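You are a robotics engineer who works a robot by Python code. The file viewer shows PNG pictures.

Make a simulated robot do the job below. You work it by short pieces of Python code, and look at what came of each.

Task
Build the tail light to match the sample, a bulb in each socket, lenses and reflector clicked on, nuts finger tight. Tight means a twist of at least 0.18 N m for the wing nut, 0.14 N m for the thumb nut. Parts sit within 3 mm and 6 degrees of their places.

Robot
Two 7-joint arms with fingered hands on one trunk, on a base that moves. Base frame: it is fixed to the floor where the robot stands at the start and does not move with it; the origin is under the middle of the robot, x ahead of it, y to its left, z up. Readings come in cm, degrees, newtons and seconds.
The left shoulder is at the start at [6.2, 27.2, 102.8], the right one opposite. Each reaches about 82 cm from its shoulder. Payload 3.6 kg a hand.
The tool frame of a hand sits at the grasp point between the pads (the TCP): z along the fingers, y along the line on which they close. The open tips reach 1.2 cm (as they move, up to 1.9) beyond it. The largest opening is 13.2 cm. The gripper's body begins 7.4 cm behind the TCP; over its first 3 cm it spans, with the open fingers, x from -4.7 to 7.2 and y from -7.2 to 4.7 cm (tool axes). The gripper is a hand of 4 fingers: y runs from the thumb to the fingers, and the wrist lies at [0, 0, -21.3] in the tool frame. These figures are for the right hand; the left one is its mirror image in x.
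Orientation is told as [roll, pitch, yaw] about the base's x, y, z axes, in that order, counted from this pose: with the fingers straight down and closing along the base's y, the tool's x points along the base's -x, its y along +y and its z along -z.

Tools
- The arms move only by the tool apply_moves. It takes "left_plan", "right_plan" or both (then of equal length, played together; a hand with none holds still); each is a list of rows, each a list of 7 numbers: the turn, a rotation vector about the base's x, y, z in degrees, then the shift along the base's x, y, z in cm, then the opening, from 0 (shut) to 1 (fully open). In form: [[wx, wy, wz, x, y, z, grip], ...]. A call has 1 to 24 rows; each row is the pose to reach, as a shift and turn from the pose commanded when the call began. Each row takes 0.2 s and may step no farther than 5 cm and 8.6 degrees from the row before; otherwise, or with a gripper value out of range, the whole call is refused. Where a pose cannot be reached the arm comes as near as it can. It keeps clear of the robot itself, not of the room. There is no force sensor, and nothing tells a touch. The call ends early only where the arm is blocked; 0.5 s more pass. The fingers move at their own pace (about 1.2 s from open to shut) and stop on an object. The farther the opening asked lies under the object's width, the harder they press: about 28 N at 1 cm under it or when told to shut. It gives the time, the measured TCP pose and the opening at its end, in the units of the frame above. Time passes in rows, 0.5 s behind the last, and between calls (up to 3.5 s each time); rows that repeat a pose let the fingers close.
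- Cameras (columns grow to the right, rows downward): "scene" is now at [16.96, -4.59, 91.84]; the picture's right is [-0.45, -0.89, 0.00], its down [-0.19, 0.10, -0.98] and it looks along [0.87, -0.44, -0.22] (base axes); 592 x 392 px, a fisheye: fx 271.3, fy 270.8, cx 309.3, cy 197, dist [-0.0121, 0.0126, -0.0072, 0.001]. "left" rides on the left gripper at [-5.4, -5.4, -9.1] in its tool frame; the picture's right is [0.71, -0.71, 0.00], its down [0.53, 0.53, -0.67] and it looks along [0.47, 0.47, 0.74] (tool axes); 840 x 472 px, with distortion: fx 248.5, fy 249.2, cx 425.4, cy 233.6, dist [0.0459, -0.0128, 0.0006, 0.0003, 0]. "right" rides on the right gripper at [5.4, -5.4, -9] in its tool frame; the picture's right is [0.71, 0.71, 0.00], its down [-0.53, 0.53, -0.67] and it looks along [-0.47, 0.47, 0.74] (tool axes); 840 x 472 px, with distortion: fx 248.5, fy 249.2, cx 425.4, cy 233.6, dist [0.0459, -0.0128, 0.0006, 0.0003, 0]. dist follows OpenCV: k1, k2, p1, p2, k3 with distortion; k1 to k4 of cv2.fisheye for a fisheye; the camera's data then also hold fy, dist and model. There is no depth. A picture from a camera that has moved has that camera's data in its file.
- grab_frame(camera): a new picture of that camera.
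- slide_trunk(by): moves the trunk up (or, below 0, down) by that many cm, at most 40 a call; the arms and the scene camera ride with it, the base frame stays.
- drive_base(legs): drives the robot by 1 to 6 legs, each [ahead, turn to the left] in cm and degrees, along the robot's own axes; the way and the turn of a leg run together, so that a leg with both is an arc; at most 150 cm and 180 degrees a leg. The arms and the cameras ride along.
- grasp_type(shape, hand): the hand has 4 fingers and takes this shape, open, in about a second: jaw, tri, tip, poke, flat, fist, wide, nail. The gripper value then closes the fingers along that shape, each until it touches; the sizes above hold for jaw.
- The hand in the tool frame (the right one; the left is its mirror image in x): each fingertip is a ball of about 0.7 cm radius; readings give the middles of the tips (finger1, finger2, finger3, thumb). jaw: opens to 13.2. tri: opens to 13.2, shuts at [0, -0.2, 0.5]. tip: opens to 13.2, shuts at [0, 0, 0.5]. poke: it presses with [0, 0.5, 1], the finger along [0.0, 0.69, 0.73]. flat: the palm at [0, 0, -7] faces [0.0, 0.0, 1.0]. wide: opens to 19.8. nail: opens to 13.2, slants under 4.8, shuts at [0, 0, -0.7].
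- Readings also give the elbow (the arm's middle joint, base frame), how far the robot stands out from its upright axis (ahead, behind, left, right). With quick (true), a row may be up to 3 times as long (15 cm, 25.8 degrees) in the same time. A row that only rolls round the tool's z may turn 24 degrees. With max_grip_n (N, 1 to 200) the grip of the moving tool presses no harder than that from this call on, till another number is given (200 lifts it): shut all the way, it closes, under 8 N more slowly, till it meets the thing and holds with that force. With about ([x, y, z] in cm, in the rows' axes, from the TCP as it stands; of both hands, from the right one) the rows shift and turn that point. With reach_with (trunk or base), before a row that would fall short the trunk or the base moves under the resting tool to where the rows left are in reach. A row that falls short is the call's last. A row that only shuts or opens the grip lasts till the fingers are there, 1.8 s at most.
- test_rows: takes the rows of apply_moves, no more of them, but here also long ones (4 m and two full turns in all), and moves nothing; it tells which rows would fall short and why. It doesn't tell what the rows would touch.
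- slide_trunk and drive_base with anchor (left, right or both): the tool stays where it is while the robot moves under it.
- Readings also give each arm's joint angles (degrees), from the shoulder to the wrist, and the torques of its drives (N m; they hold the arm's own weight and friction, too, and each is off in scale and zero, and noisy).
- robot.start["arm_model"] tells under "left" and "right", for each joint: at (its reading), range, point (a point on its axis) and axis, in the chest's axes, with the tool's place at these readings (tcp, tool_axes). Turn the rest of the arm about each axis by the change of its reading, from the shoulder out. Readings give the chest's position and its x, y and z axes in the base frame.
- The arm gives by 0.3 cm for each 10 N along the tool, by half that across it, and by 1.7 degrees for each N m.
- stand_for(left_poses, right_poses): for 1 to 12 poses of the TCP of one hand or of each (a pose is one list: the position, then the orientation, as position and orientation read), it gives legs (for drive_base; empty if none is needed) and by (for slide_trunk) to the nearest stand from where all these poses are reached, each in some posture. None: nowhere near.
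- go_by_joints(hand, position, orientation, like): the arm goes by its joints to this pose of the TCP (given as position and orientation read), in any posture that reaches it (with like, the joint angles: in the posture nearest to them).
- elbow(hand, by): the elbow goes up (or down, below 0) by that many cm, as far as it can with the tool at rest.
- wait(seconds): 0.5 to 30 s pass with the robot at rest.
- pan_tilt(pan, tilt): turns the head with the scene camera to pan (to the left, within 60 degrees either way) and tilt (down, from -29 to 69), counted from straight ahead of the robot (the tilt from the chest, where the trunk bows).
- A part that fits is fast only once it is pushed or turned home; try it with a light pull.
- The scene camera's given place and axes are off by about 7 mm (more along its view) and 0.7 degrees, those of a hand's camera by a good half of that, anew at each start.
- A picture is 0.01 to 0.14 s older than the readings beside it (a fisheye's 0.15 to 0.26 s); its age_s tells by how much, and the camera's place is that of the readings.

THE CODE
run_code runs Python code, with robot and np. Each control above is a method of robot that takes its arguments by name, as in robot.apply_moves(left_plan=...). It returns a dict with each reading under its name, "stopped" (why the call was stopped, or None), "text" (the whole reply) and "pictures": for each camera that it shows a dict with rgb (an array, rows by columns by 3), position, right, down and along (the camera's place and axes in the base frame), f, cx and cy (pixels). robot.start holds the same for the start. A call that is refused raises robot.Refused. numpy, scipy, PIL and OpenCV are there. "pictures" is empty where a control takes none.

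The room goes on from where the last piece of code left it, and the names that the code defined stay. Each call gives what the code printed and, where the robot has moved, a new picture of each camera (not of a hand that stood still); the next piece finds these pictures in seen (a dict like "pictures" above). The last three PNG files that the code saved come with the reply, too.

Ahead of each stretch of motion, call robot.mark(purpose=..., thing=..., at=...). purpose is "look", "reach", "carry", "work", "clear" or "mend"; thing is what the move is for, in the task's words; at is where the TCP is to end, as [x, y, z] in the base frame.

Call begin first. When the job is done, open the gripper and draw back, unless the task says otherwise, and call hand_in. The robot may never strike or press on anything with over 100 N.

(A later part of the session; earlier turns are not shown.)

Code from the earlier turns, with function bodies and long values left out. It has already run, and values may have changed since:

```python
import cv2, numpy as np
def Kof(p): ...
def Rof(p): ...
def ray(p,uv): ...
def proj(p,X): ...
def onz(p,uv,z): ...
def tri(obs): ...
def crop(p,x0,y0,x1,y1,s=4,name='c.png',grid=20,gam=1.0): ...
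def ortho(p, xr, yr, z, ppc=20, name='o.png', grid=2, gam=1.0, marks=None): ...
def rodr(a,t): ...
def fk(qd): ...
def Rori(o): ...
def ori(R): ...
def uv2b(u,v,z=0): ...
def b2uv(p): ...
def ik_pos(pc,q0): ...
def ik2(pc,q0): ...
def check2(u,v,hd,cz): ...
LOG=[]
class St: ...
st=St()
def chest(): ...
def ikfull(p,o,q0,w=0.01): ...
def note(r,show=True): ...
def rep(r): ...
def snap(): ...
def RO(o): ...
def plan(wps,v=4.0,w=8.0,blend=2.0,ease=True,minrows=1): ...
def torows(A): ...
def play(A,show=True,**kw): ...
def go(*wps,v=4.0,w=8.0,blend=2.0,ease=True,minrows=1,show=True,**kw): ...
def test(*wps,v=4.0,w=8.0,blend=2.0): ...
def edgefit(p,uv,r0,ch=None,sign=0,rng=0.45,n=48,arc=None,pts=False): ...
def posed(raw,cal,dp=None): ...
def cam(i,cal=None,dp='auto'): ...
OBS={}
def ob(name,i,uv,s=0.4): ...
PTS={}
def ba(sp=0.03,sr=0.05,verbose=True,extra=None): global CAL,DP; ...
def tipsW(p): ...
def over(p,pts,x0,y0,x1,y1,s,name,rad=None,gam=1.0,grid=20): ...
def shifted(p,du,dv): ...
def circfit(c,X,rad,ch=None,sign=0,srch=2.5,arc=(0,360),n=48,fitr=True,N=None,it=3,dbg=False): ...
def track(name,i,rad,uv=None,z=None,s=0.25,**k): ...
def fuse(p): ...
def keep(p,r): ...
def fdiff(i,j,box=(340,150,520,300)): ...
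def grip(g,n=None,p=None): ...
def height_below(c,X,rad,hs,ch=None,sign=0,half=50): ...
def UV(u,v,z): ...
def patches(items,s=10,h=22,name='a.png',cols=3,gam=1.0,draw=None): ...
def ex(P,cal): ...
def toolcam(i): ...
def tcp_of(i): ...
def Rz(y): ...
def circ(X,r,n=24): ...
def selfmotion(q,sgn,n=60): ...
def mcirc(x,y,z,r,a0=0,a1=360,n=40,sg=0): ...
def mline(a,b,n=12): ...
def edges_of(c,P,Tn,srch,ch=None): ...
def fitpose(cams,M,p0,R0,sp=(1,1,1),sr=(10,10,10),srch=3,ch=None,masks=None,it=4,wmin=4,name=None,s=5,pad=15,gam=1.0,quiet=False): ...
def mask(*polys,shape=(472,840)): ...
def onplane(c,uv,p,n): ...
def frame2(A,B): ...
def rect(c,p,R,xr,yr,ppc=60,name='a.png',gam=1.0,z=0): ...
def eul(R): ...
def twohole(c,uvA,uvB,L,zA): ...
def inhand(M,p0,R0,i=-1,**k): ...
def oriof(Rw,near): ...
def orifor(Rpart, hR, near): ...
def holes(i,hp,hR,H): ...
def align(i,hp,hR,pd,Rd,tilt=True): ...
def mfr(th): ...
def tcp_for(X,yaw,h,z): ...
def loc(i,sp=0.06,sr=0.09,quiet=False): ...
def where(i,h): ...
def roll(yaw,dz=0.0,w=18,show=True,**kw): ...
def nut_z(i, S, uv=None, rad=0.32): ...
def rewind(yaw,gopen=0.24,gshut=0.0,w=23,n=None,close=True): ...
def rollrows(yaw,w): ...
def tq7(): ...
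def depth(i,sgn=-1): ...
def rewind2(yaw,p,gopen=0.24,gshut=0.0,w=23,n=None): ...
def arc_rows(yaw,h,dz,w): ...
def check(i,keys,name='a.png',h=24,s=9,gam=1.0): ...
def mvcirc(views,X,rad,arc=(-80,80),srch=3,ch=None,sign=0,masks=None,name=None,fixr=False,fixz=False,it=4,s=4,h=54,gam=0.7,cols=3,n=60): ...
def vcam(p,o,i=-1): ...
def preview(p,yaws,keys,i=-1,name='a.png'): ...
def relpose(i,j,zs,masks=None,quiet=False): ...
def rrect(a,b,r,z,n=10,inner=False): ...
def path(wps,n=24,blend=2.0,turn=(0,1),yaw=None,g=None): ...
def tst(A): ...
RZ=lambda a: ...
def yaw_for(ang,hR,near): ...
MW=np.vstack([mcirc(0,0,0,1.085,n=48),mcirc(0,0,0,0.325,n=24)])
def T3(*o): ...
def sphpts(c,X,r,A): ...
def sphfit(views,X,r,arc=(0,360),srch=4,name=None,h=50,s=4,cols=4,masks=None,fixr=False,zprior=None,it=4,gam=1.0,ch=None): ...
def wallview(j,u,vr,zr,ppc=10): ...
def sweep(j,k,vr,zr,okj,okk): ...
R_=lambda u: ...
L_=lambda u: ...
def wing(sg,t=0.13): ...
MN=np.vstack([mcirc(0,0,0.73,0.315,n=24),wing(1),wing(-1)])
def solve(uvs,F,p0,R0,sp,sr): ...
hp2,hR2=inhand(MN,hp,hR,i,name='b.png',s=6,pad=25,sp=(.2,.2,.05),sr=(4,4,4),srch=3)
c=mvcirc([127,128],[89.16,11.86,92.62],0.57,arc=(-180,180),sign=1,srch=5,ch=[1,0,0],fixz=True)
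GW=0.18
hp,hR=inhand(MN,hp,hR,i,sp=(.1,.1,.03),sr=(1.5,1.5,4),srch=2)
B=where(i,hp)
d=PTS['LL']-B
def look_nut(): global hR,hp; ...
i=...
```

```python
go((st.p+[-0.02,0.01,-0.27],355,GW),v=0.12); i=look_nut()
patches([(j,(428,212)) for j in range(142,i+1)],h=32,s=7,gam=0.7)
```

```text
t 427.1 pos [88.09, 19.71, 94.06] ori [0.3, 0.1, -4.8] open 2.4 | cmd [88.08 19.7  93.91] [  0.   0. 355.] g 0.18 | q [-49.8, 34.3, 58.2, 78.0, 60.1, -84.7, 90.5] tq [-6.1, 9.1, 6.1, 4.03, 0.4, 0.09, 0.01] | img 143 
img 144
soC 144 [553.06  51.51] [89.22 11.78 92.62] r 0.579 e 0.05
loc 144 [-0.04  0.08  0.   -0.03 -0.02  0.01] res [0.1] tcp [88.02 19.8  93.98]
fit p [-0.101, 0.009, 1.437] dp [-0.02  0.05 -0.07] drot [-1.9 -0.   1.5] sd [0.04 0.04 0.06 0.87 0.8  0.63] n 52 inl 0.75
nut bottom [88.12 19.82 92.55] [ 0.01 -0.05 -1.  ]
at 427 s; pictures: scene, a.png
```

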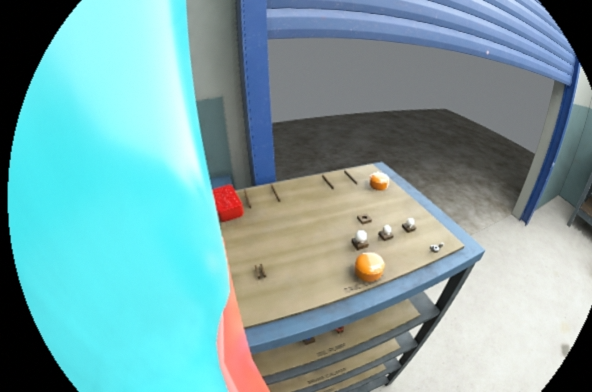

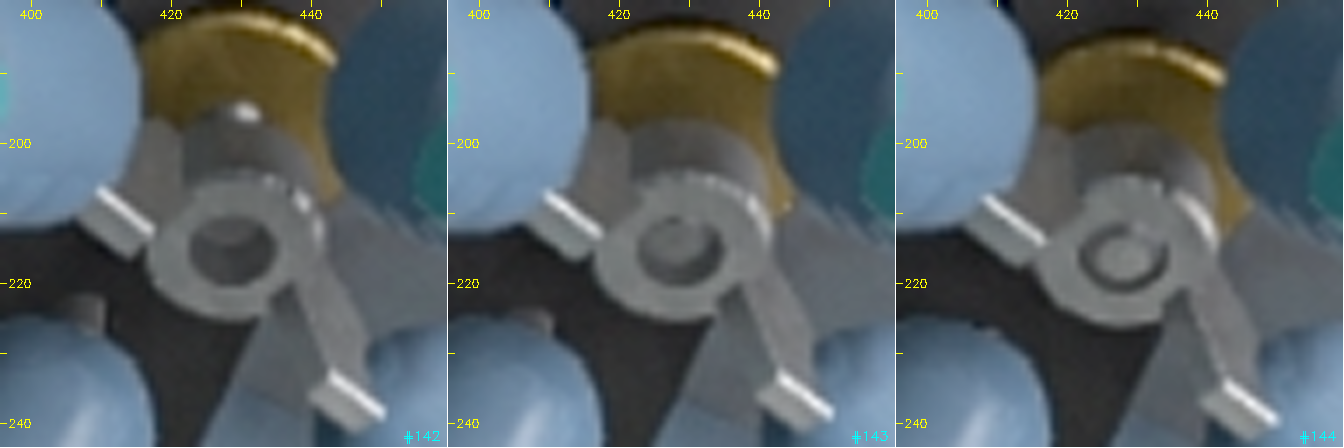

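```python
import inspect
i=look_nut()
print(st.r['text'])
import cv2
from PIL import Image
im=cam(i)['rgb']
Image.fromarray(im).resize((1680,944),Image.LANCZOS).save('a.png')
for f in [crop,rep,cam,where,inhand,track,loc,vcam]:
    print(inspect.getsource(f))
```

```text
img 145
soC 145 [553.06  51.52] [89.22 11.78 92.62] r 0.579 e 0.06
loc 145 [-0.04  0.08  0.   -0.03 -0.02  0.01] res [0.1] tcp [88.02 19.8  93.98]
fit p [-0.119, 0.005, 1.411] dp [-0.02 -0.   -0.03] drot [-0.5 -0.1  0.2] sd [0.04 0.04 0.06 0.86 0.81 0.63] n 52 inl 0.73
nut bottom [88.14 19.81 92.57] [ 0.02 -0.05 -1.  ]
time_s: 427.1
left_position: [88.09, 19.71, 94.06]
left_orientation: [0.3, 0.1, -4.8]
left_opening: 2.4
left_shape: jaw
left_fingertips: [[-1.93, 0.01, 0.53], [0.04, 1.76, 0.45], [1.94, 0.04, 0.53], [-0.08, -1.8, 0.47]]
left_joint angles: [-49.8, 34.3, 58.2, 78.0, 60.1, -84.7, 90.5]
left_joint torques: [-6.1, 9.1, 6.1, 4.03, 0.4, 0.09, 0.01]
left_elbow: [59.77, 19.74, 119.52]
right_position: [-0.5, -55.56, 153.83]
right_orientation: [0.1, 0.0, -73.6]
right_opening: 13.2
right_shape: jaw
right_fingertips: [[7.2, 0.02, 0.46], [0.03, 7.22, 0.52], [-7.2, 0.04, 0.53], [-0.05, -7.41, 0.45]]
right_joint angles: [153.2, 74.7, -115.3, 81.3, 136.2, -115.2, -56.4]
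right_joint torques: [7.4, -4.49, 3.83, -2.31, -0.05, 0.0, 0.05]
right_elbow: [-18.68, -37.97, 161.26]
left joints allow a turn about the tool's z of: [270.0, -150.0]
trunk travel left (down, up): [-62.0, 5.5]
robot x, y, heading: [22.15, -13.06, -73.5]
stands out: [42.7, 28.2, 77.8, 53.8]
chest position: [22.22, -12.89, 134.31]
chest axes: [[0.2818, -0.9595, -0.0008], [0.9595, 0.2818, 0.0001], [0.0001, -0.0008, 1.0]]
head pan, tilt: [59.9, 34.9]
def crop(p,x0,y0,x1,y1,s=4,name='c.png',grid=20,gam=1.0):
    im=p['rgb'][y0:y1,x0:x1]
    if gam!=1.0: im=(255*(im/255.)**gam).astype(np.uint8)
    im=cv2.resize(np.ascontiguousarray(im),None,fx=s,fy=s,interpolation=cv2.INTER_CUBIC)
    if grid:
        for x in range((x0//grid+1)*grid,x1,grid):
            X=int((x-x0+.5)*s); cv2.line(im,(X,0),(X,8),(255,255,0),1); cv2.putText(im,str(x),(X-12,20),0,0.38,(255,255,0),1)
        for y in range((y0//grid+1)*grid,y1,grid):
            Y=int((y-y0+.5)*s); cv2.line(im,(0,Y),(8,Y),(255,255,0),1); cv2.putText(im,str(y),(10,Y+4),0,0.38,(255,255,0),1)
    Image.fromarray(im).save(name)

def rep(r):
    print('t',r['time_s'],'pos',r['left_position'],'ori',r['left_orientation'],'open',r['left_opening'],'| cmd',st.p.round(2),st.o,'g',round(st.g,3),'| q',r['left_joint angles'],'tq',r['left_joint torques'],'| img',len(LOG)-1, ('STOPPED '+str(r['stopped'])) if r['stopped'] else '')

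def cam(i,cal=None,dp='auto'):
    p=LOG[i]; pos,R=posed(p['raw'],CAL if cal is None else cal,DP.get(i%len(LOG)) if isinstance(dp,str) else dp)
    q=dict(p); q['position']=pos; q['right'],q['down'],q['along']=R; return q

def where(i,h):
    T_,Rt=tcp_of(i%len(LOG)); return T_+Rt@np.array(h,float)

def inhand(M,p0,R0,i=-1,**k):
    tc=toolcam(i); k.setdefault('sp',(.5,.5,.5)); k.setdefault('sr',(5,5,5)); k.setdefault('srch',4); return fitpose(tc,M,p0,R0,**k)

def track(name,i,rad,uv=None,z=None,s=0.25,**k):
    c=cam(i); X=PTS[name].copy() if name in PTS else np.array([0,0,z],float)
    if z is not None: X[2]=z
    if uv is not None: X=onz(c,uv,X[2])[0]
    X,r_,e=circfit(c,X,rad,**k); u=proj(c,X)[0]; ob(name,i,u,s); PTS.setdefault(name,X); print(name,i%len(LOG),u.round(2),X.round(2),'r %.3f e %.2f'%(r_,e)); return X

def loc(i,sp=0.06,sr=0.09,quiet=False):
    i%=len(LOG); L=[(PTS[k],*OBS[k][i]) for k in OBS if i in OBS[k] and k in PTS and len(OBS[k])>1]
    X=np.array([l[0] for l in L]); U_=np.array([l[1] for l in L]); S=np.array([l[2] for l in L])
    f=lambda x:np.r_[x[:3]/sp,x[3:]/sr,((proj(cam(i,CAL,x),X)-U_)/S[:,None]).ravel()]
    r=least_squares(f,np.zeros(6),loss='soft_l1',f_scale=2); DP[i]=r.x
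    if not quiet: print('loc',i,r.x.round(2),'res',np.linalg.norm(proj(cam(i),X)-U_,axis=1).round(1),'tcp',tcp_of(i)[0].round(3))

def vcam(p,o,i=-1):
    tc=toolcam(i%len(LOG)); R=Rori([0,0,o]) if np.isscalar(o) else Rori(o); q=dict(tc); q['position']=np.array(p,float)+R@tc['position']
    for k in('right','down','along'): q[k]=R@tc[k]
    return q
at 427 s; pictures: a.png
```

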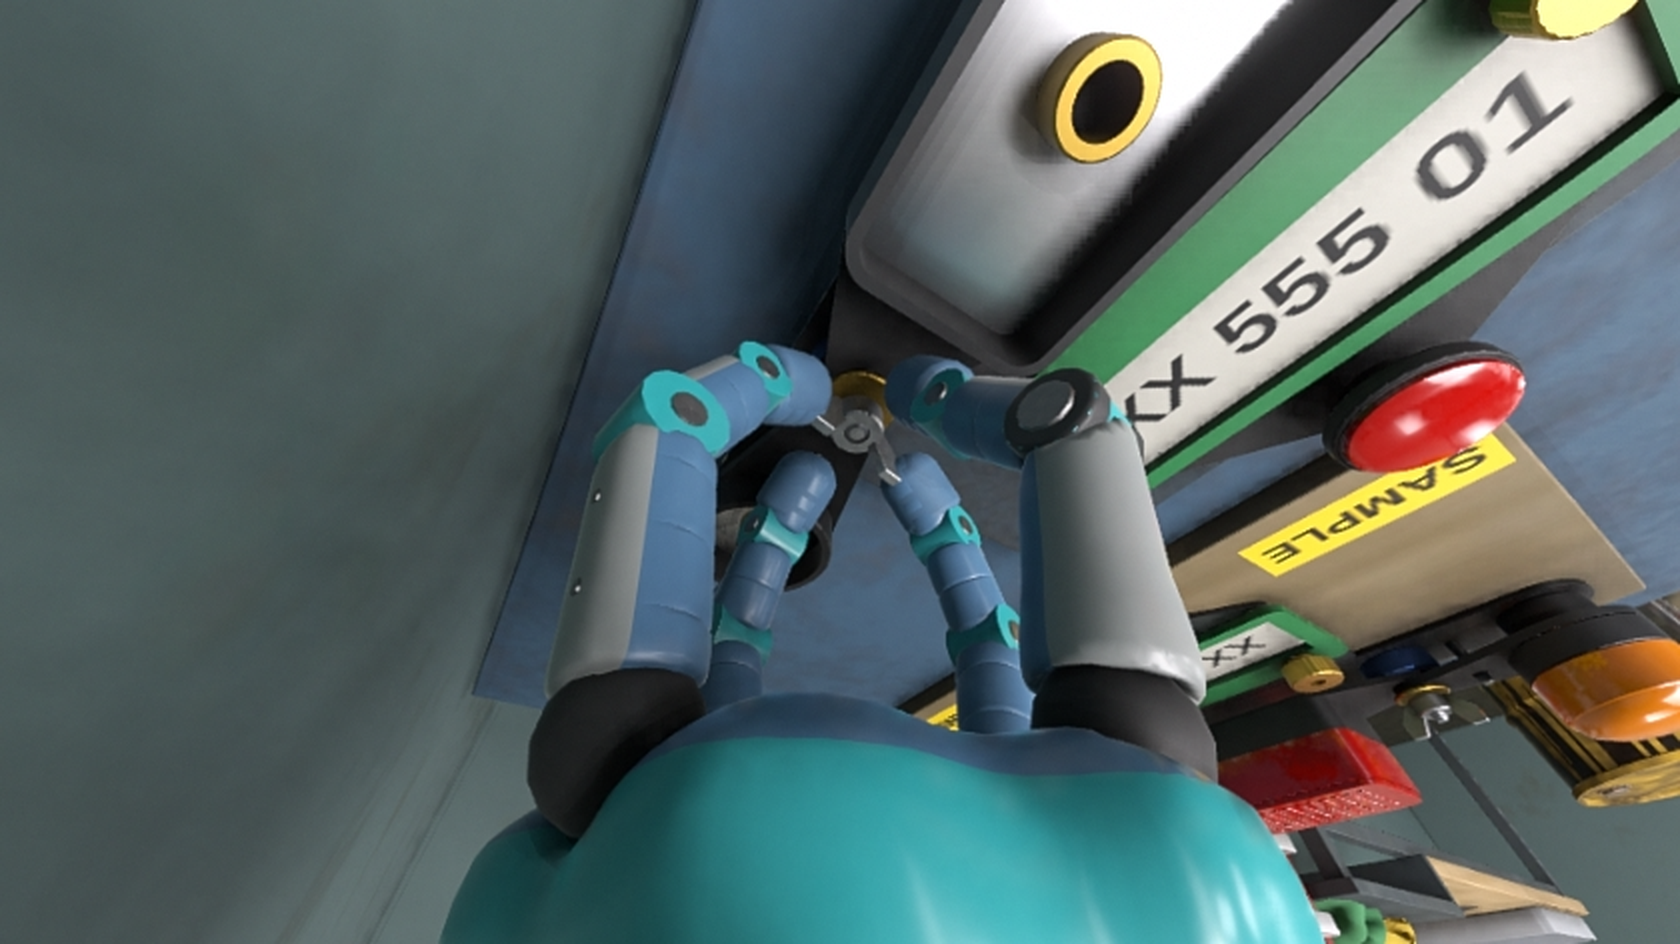

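```python
robot.mark(purpose="work",thing="wing nut",at=[88.08,19.70,93.8])
r=roll(110,dz=-0.12,w=17)
print(r['left_fingertips'])
i=len(LOG)-1
crop(cam(i),350,150,510,280,s=7,name='c.png')
```

```text
t 430.7 pos [88.14, 19.73, 93.85] ori [-0.2, 0.0, 110.0] open 2.34 | cmd [88.08 19.7  93.79] [  0.   0. 110.] g 0.18 | q [-57.4, 40.0, 48.1, 77.6, 71.2, -74.8, -150.5] tq [-6.71, 8.53, 6.22, 2.63, 0.34, 0.01, -0.08] | img 145 
[[-1.99, 0.09, 0.58], [0.04, 1.76, 0.45], [1.8, 0.01, 0.46], [-0.08, -1.8, 0.47]]
at 431 s; pictures: scene, left, c.png
```

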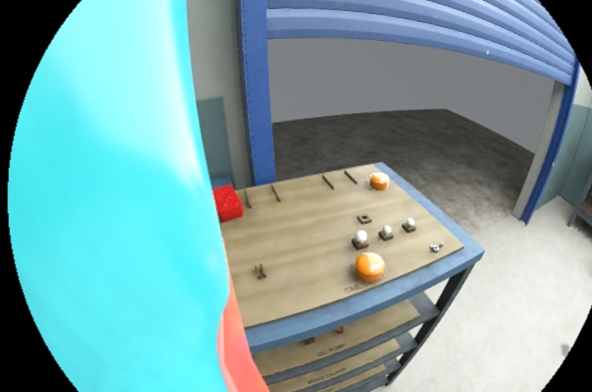

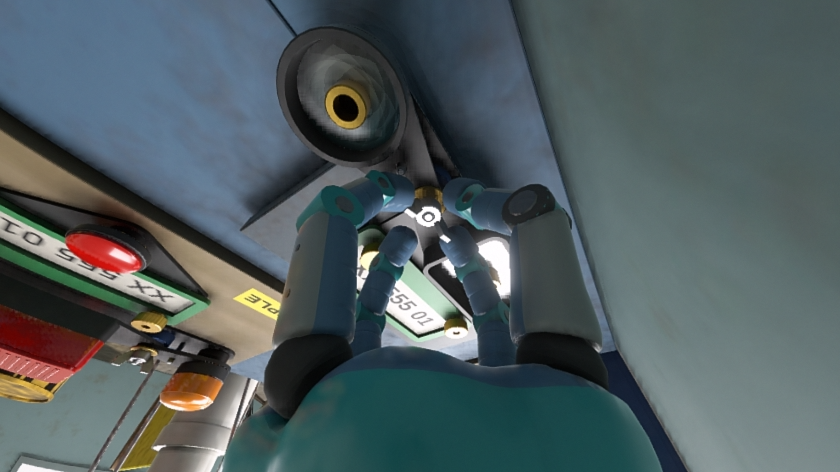

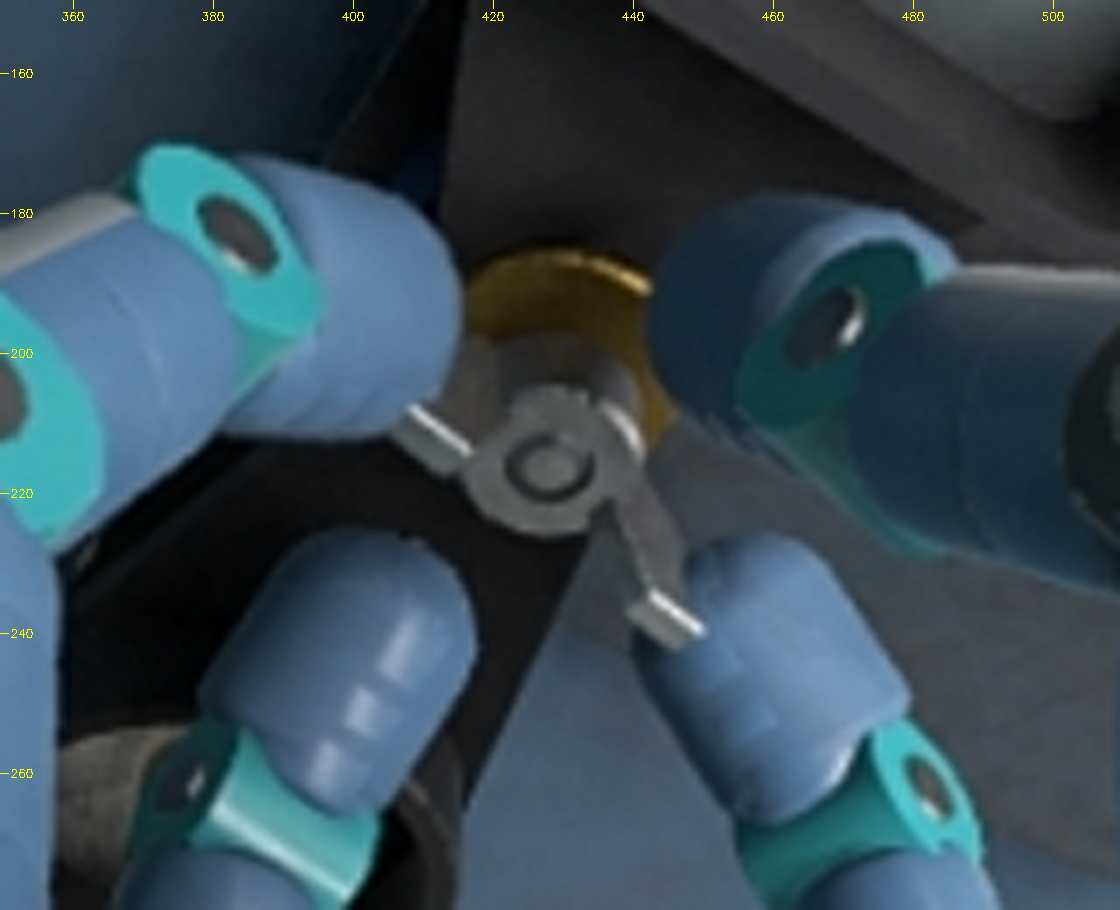

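```python
snap(); i=len(LOG)-1
crop(cam(i),380,170,480,260,s=10,name='c.png',gam=1.2)
hp2,hR2=inhand(MN,hp,hR,i,sp=(.1,.1,.1),sr=(3,3,6),srch=2)
print(where(i,hp2),hR2.round(2), tcp_of(i)[0])
print([k for k in PTS])
```

```text
img 146
fit p [-0.138, -0.051, 1.358] dp [-0.02 -0.06 -0.05] drot [ 2.1  0.6 -1.8] sd [0.04 0.04 0.06 0.8  0.69 0.55] n 52 inl 1.00
[88.1  19.88 92.48] [[ 1.   -0.03  0.01]
 [-0.03 -1.   -0.02]
 [ 0.01  0.02 -1.  ]] [88.1  19.73 93.84]
['sp1', 'sp2', 'hoF', 'frF', 'frC', 'sAn', 'sAf', 'sBn', 'frN', 'LR', 'LRf', 'LL', 'LLf', 'pinR', 'SR', 'SL', 'SRf', 'SLf', 'padR', 'padL', 'bFL', 'pinL', 'sBf', 'plF', 'plN', 'boss', 'tn1', 'tn2', 'refl', 'nL', 'nR', 'soC']
at 431 s; pictures: c.png
```

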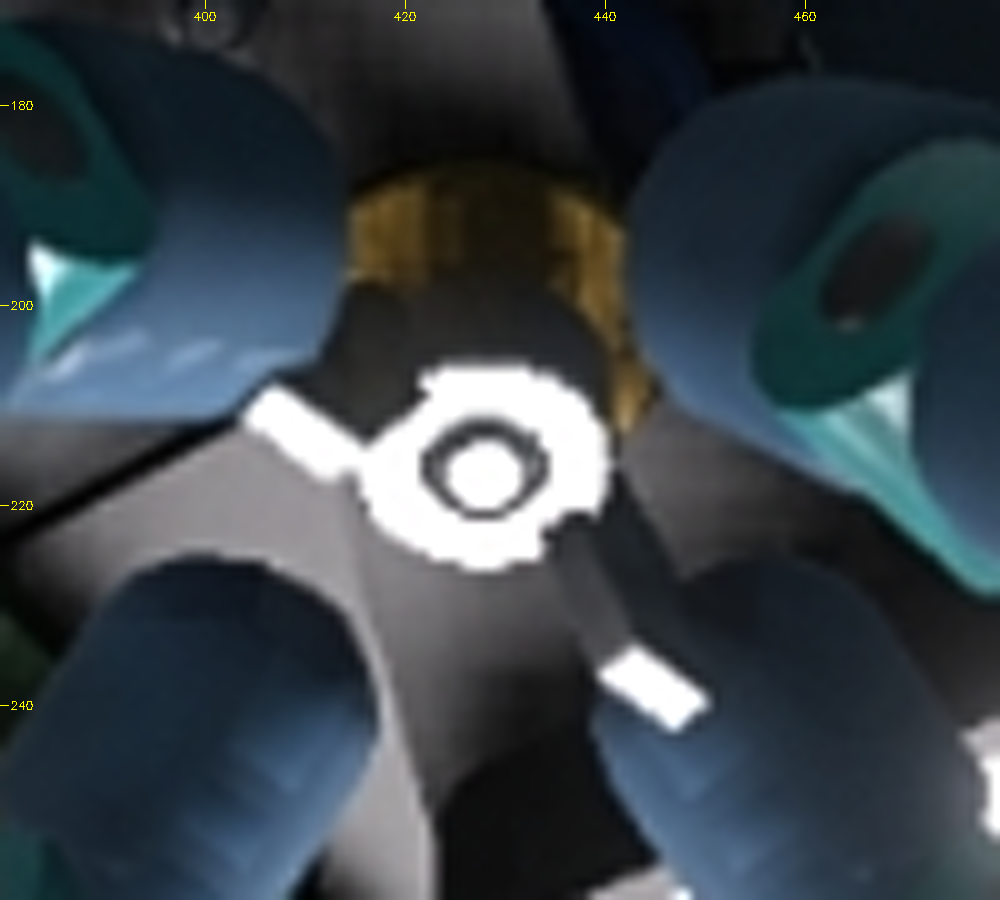

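```python
e=lambda a:np.array([np.cos(np.radians(a)),np.sin(np.radians(a)),0.])
AX=np.array([88.06,19.73,0.])   # stud axis in commanded coordinates
rho=lambda g:0.65+6.6*g
A=[np.r_[st.p,st.o,0.26]]
gs=[0.27,0.30,0.38,0.48,0.58,0.66,0.70]; zs=[94.15,94.42,94.45,94.45,94.42,94.38,94.33]; rs=[2.35,2.2,2.0,1.85,1.7,1.6,1.55]; ys=[110,108.5,106,103,100.5,98.5,97.7]
for g_,z_,r_,y_ in zip(gs,zs,rs,ys):
    p=AX+(r_-rho(g_))*e(y_-90)+[0,0,z_]; A.append(np.r_[p,0,0,y_,g_])
print(np.array(A).round(2))
def spin_rows(AX,a0,turns,z0,z1,rad,off,yaw,g,n=12):
    N=int(round(turns*n)); return [np.r_[AX+rad*e(a0-360.*k/n)-off+[0,0,z0+(z1-z0)*k/N],0,0,yaw,g] for k in range(1,N+1)]
ok=tst(A+spin_rows(AX,7.7,1,94.33,94.2,1.5,rho(.7)*e(7.7),97.7,0.7))
if ok:
    robot.mark(purpose="work",thing="wing nut",at=A[-1][:3].round(2).tolist())
    r=play(A); print(r['left_fingertips'])
```

```text
[[ 88.08  19.7   93.79   0.     0.   110.     0.26]
 [ 87.98  19.7   94.15   0.     0.   110.     0.27]
 [ 87.65  19.59  94.42   0.     0.   108.5    0.3 ]
 [ 86.95  19.41  94.45   0.     0.   106.     0.38]
 [ 86.14  19.29  94.45   0.     0.   103.     0.48]
 [ 85.33  19.22  94.42   0.     0.   100.5    0.58]
 [ 84.69  19.23  94.38   0.     0.    98.5    0.66]
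 [ 84.37  19.23  94.33   0.     0.    97.7    0.7 ]]
every row is in reach
t 433.0 pos [84.45, 19.31, 94.29] ori [-0.1, 0.0, 97.8] open 9.01 | cmd [84.37 19.23 94.33] [ 0.   0.  97.7] g 0.7 | q [-61.6, 34.2, 48.9, 88.2, 69.3, -75.3, -158.8] tq [-8.27, 8.03, 8.26, 2.33, 0.03, 0.01, 0.0] | img 146 
[[-5.2, -0.01, 0.5], [0.06, 5.22, 0.65], [5.2, 0.0, 0.51], [0.03, -5.33, 0.44]]
at 433 s; pictures: scene, left
```

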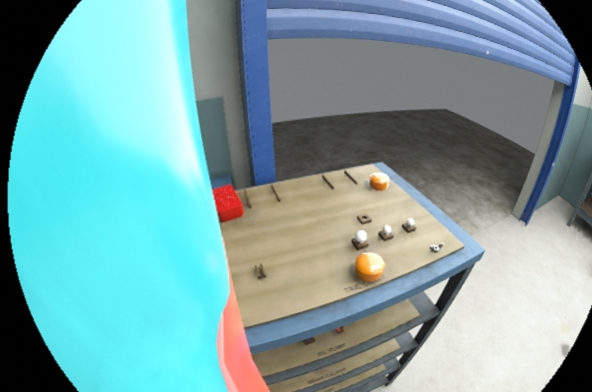

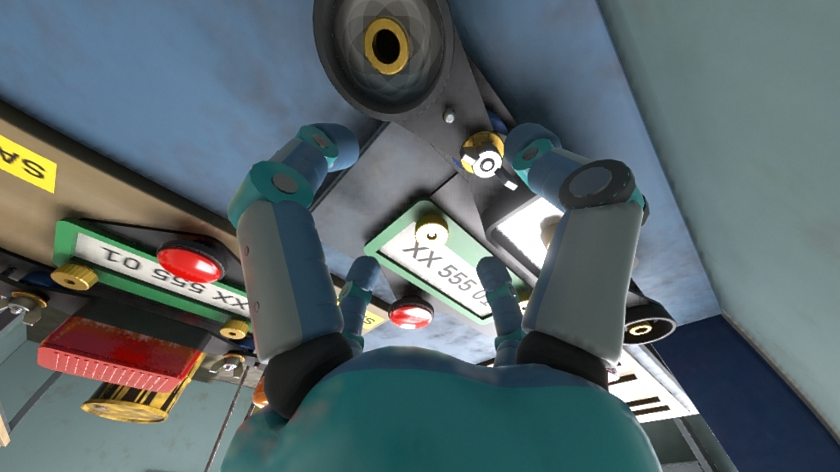

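```python
snap(); i=len(LOG)-1
c=cam(i)
crop(c,430,100,550,210,s=8,name='c.png',gam=1.0)
for k in ['LL','pinL','nL','SL']: print(k,PTS[k],proj(c,PTS[k]).round(1))
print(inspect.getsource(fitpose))
print(type(MN),[ (k,np.shape(v)) for k,v in (MN.items() if isinstance(MN,dict) else enumerate(MN))][:10])
```

```text
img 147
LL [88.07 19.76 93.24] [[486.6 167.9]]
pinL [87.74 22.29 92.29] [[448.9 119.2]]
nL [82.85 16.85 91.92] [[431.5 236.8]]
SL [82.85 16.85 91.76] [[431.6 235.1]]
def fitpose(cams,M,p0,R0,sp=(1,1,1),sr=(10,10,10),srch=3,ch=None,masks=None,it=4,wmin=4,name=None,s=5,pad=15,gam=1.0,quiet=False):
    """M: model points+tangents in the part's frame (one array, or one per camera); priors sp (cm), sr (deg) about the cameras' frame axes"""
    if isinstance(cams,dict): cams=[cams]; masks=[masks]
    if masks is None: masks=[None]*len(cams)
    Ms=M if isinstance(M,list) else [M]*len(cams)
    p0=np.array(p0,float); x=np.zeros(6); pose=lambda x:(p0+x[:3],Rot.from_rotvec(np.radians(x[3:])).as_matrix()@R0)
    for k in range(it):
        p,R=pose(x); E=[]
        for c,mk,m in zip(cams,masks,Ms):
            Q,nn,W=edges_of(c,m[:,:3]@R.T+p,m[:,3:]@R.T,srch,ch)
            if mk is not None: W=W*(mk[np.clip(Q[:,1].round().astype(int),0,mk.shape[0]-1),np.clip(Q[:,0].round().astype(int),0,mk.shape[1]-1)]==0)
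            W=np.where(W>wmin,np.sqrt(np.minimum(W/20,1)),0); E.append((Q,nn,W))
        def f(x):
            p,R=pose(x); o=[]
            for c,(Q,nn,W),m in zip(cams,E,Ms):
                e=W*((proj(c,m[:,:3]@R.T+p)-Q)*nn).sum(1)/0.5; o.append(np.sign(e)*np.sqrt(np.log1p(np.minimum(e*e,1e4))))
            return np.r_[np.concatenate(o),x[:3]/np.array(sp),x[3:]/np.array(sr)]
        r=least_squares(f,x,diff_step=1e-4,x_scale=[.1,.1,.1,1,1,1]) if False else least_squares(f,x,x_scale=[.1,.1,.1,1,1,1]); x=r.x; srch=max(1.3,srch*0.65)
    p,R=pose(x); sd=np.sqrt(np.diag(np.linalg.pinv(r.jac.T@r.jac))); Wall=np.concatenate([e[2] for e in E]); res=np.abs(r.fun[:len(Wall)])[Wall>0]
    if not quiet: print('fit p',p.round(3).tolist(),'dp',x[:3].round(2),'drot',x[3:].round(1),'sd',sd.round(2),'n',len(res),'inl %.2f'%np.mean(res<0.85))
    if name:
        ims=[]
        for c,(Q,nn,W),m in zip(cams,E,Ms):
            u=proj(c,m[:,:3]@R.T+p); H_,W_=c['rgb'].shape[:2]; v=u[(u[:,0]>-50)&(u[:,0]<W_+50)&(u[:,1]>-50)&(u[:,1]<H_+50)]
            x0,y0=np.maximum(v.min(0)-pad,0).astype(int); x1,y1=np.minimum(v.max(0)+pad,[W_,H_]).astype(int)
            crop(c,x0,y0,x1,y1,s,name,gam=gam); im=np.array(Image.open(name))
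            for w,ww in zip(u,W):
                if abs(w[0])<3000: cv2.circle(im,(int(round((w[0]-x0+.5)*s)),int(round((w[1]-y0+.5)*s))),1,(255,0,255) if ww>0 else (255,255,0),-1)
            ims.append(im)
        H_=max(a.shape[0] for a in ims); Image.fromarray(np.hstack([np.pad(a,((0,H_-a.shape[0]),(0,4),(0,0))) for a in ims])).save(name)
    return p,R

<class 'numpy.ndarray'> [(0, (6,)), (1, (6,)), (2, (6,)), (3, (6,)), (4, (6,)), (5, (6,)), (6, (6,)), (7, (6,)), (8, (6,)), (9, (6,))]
at 433 s; pictures: c.png
```

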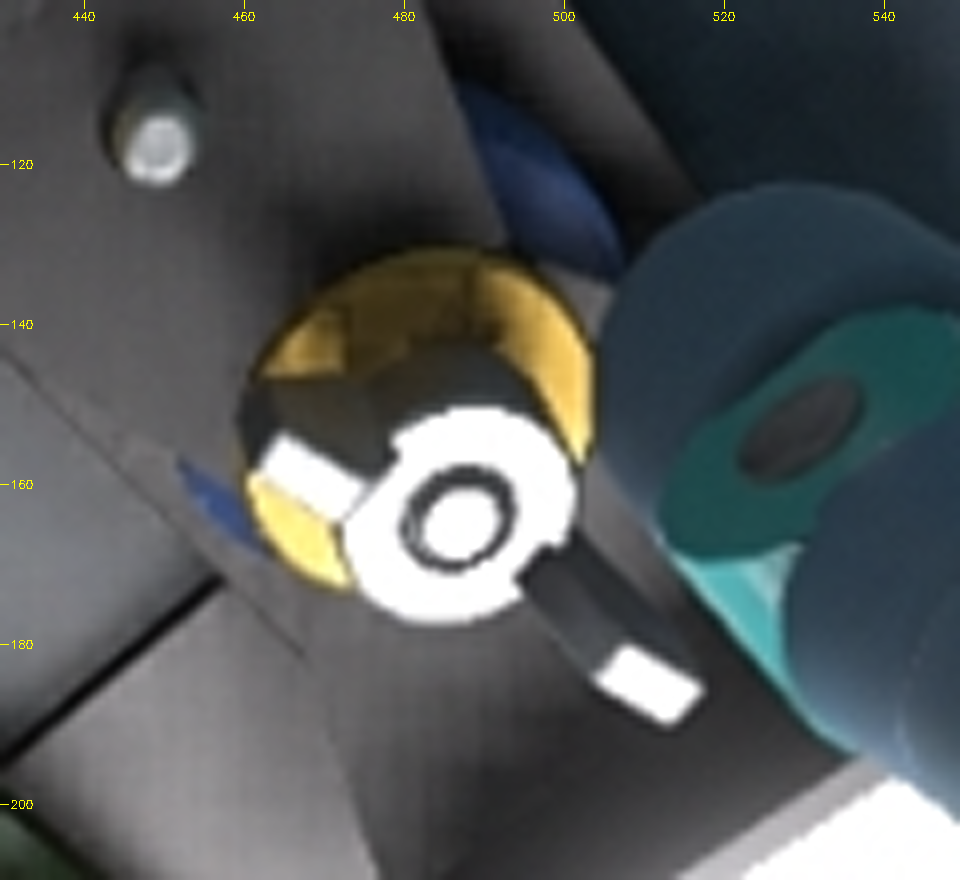

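```python
ob('LL',i,(487.0,164.8),0.5); ob('pinL',i,(449.2,118.3),0.6)
track('nL',i,0.8,sign=0,srch=3,s=1.0) if False else None
loc(i)
c=cam(i)
def Rn(a): return np.c_[e(a),e(a+90),[0,0,1.]]
print(MN[:3].round(2), MN[:,2].min(), MN[:,2].max())
def MN_for(c,p,a):
    # hub top circle, wing top rectangles, near half of the hub bottom
    M=[]
    for t in np.radians(np.arange(0,360,12)):
        if abs(np.sin(t))>0.35: M.append([.65*np.cos(t),.65*np.sin(t),.73,-np.sin(t),np.cos(t),0])
    return np.array(M)
pn,Rn_=fitpose(c,MN,[88.07,19.76,92.48],Rn(110),sp=(.03,.03,.2),sr=(1,1,10),srch=2.5,name='c.png',s=10)
print(np.degrees(np.arctan2(Rn_[1,0],Rn_[0,0])))
th=where(i,st.r['left_fingertips'][3]); print('thumb',th, th-PTS['LL'], 'cmd-based',st.p+rho(.7)*e(7.7))
```

```text
loc 147 [-0.04 -0.03  0.06  0.03 -0.01  0.02] res [1.3 1. ] tcp [84.35 19.24 94.37]
[[ 0.32  0.    0.73 -0.    1.    0.  ]
 [ 0.3   0.08  0.73 -0.26  0.97  0.  ]
 [ 0.27  0.16  0.73 -0.5   0.87  0.  ]] 0.73 1.5
fit p [88.088, 19.787, 92.453] dp [ 0.02  0.03 -0.03] drot [-0.2  0.4  1.8] sd [0.01 0.03 0.04 0.53 0.54 0.3 ] n 52 inl 0.94
111.81646397645368
thumb [89.63 19.93 93.95] [1.56 0.17 0.71] cmd-based [89.6  19.94 94.33]
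at 433 s; pictures: c.png
```

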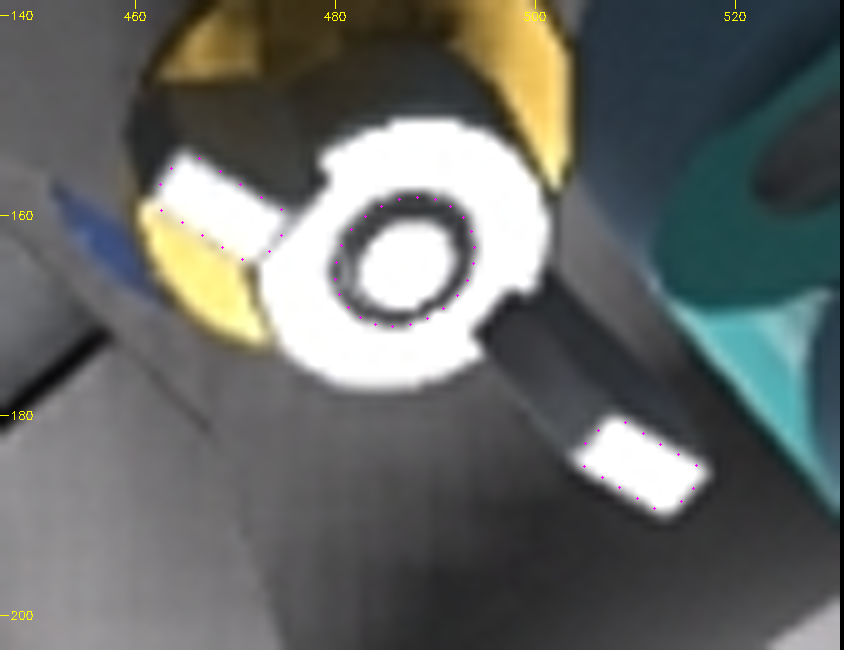

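```python
OFF=rho(.7)*e(7.7)
A=spin_rows(AX,7.7,2,94.2,94.02,1.45,OFF,97.7,0.7)
robot.mark(purpose="work",thing="wing nut",at=A[-1][:3].round(2).tolist())
r=play(A); print(r['left_fingertips'])
snap(); i=len(LOG)-1; crop(cam(i),430,100,550,210,s=8,name='c.png')
```

```text
t 438.2 pos [84.26, 19.32, 94.02] ori [0.0, 0.0, 97.8] open 9.33 | cmd [84.27 19.22 94.02] [ 0.   0.  97.7] g 0.7 | q [-59.8, 32.5, 50.9, 88.0, 67.2, -77.6, -160.0] tq [-7.63, 8.94, 7.76, 3.21, 0.12, 0.13, -0.12] | img 147 
[[-5.23, 0.03, 0.53], [0.07, 5.29, 0.55], [5.21, 0.04, 0.5], [0.02, -5.66, 0.52]]
img 148
at 438 s; pictures: scene, left, c.png
```

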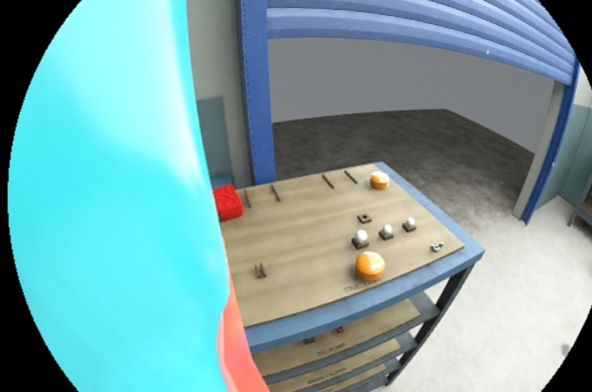

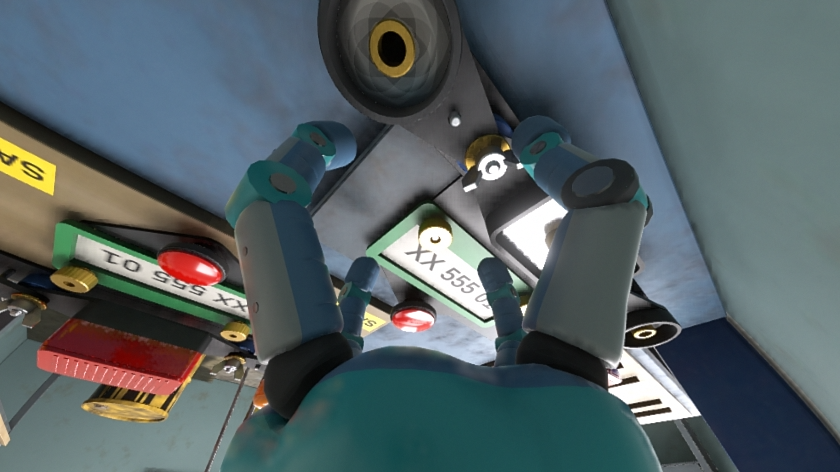

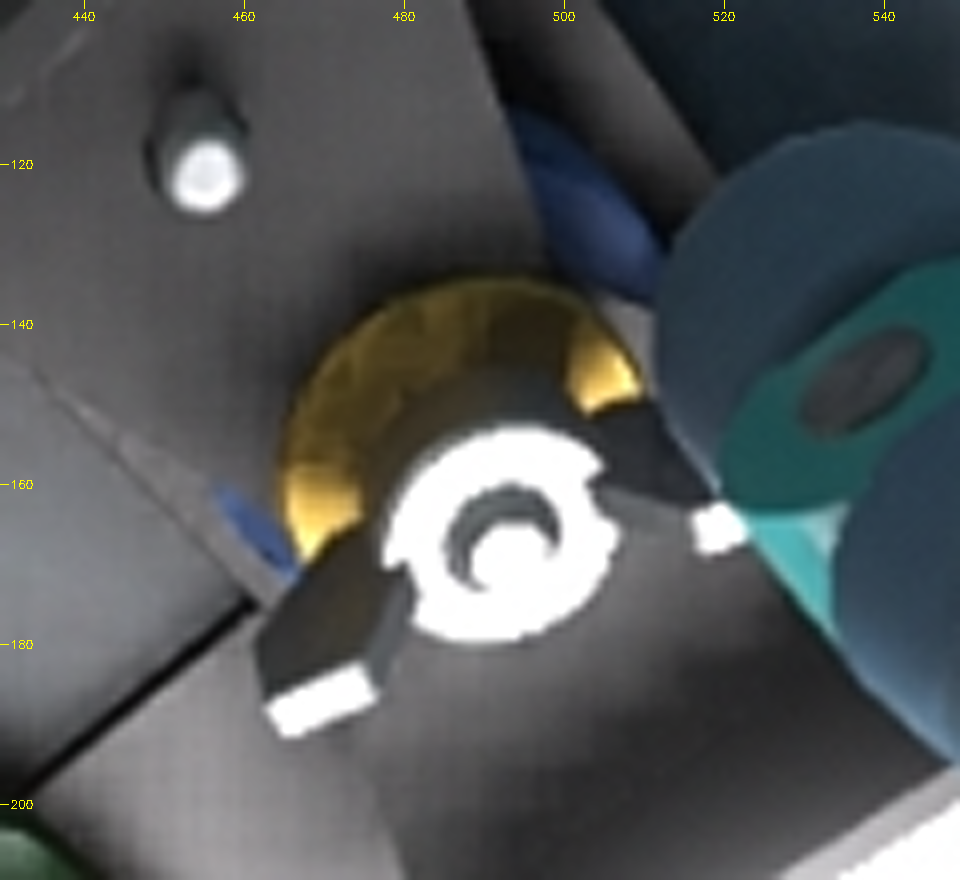

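```python
ob('LL',i,(493.6,169.5),0.7); ob('pinL',i,(455.3,121.3),0.6)
loc(i); c=cam(i)
for z in (92.2,):
    pn,Rn_=fitpose(c,MN,[88.08,19.78,z],Rn(-22),sp=(.03,.03,.2),sr=(1,1,10),srch=3,name='c.png',s=10)
print(np.degrees(np.arctan2(Rn_[1,0],Rn_[0,0])))
# hub-top circle alone, centre fixed on the stud axis
for j in (147,148):
    x=mvcirc([j],[88.08,19.78,93.18 if j==147 else 93.0],0.65,arc=(-180,180),srch=2.5,sign=-1,fixz=True)
    cc=cam(j); u=proj(cc,x[:3])[0]
    zs=np.linspace(92.5,93.5,101); d=[np.linalg.norm(proj(cc,[88.08,19.78,z])[0]-u) for z in zs]; print(j,'hub top z',zs[np.argmin(d)],min(d))
th=where(i,st.r['left_fingertips'][3]); print('thumb',th, th-PTS['LL'])
```

```text
loc 148 [-0.06  0.11 -0.01 -0.04 -0.02  0.02] res [0.8 0.7] tcp [84.18 19.39 94.02]
fit p [88.079, 19.784, 92.25] dp [-0.    0.    0.05] drot [-0.7  0.2  1.4] sd [0.01 0.03 0.05 0.75 0.71 0.65] n 40 inl 0.80
-20.63441567297549
circle [88.093, 19.807, 93.18, 0.653] med 0.11
147 hub top z 93.13 0.2052938543507952
circle [88.078, 19.8, 93.0, 0.657] med 0.10
148 hub top z 92.97 0.11645126510004077
thumb [89.79 20.14 93.5 ] [1.72 0.38 0.26]
at 438 s; pictures: c.png
```

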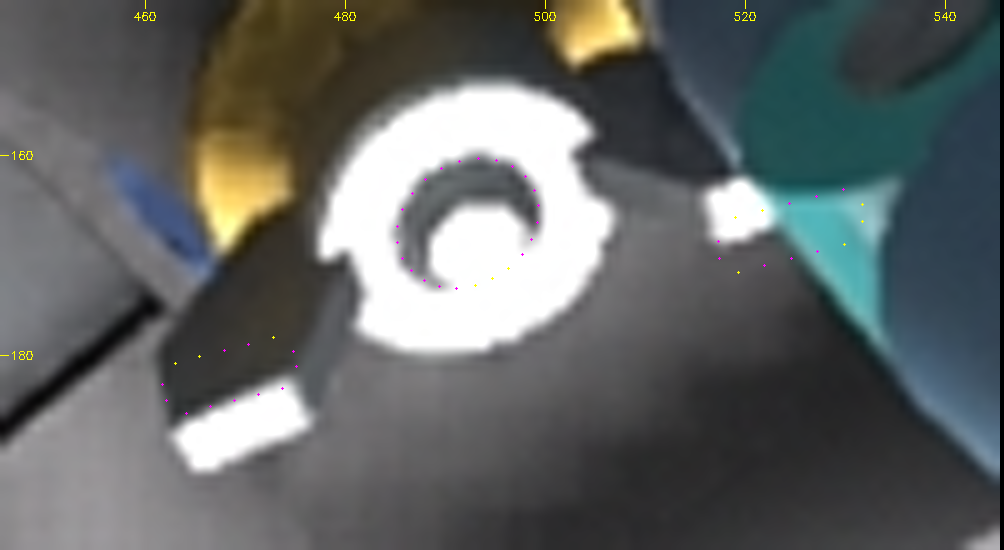

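```python
def axz(j,x,xy=(88.08,19.78)):
    cc=cam(j); u=proj(cc,x[:3])[0]
    zs=np.linspace(91.3,93.8,251); d=[np.linalg.norm(proj(cc,[xy[0],xy[1],z])[0]-u) for z in zs]; return round(zs[np.argmin(d)],3),round(min(d),2)
for j in (147,148):
    x=mvcirc([j],[88.08,19.78,91.9],1.0,arc=(-100,70),srch=3,sign=-1,ch=[1,0,-1],fixz=True,name='w%d.png'%j,s=8,h=40)
    print(j,axz(j,x))
print(MW[:2], np.unique(MW[:,2]), np.unique(np.linalg.norm(MW[:,:2],axis=1).round(2)))
```

```text
circle [88.052, 19.807, 91.9, 1.071] med 0.20
147 (np.float64(91.86), np.float64(0.68))
circle [88.037, 19.814, 91.9, 1.084] med 0.10
148 (np.float64(91.85), np.float64(1.02))
[[ 1.08  0.    0.   -0.    1.    0.  ]
 [ 1.08  0.14  0.   -0.13  0.99  0.  ]] [0.] [0.32 1.08 1.09]
at 438 s; pictures: w147.png, w148.png
```

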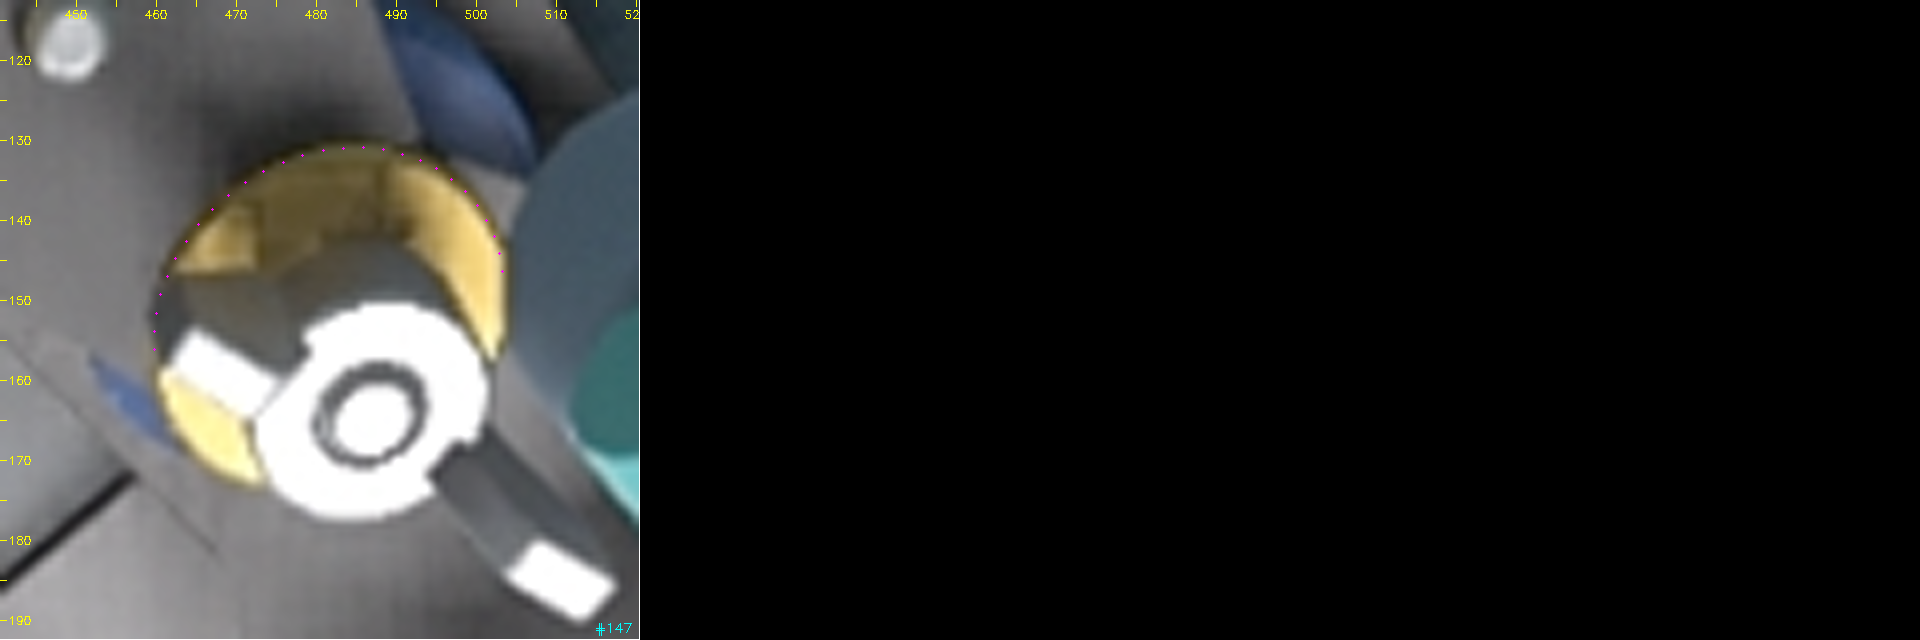

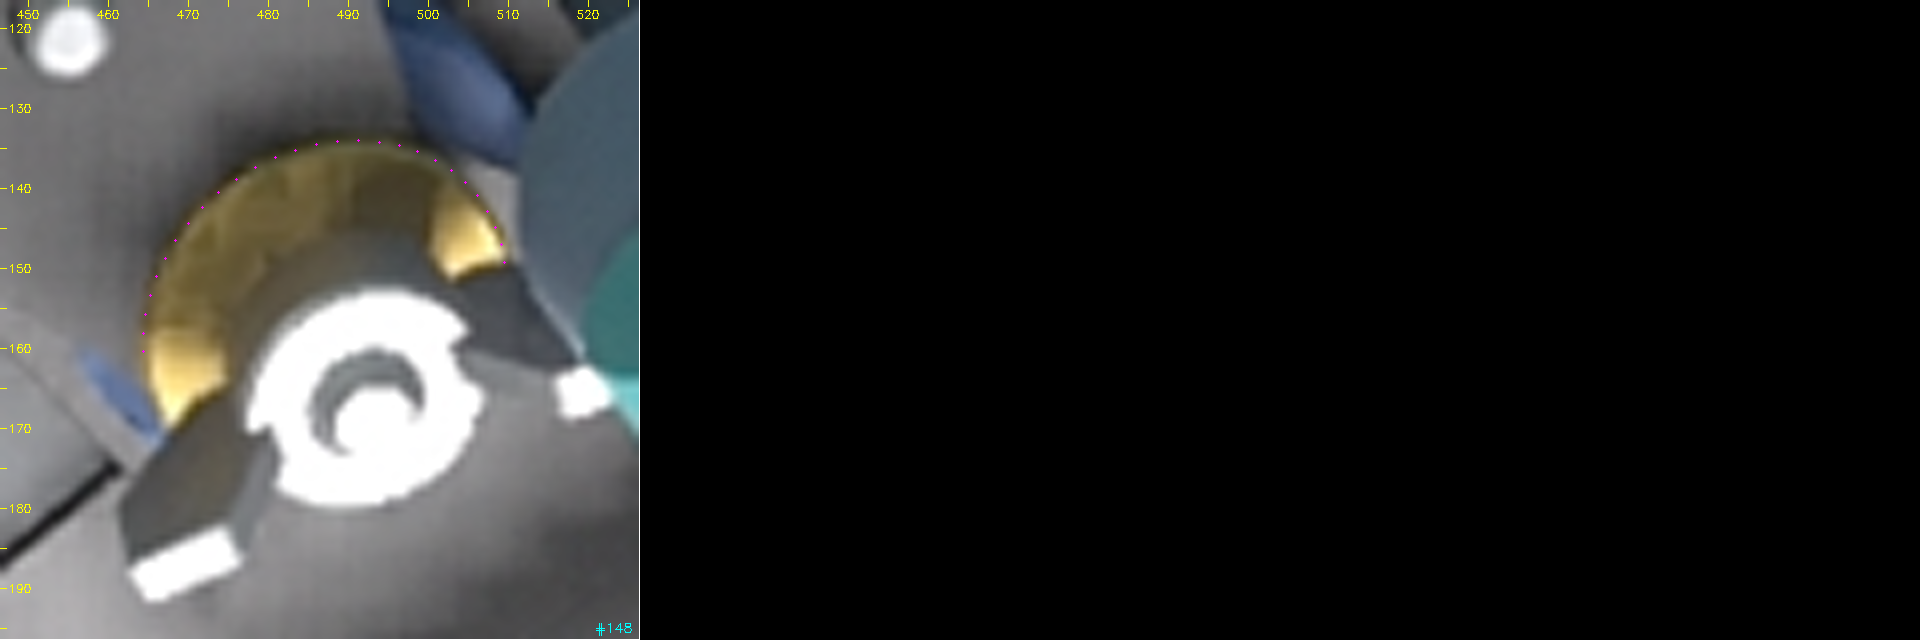

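```python
A=spin_rows(AX,7.7,2,93.98,93.8,1.28,OFF,97.7,0.7)
robot.mark(purpose="work",thing="wing nut",at=A[-1][:3].round(2).tolist())
r=play(A); print(r['left_fingertips'])
snap(); i=len(LOG)-1; crop(cam(i),430,100,550,210,s=8,name='c.png')
```

```text
t 443.5 pos [84.07, 19.44, 93.73] ori [0.0, -0.1, 98.1] open 9.37 | cmd [84.11 19.2  93.8 ] [ 0.   0.  97.7] g 0.7 | q [-60.0, 32.3, 50.5, 88.5, 67.1, -77.2, -159.6] tq [-6.75, 9.66, 7.96, 4.13, 0.44, 0.33, -0.17] | img 148 
[[-5.23, 0.03, 0.53], [0.07, 5.29, 0.55], [5.21, 0.04, 0.5], [0.04, -5.82, 0.49]]
img 149
at 444 s; pictures: scene, c.png
```

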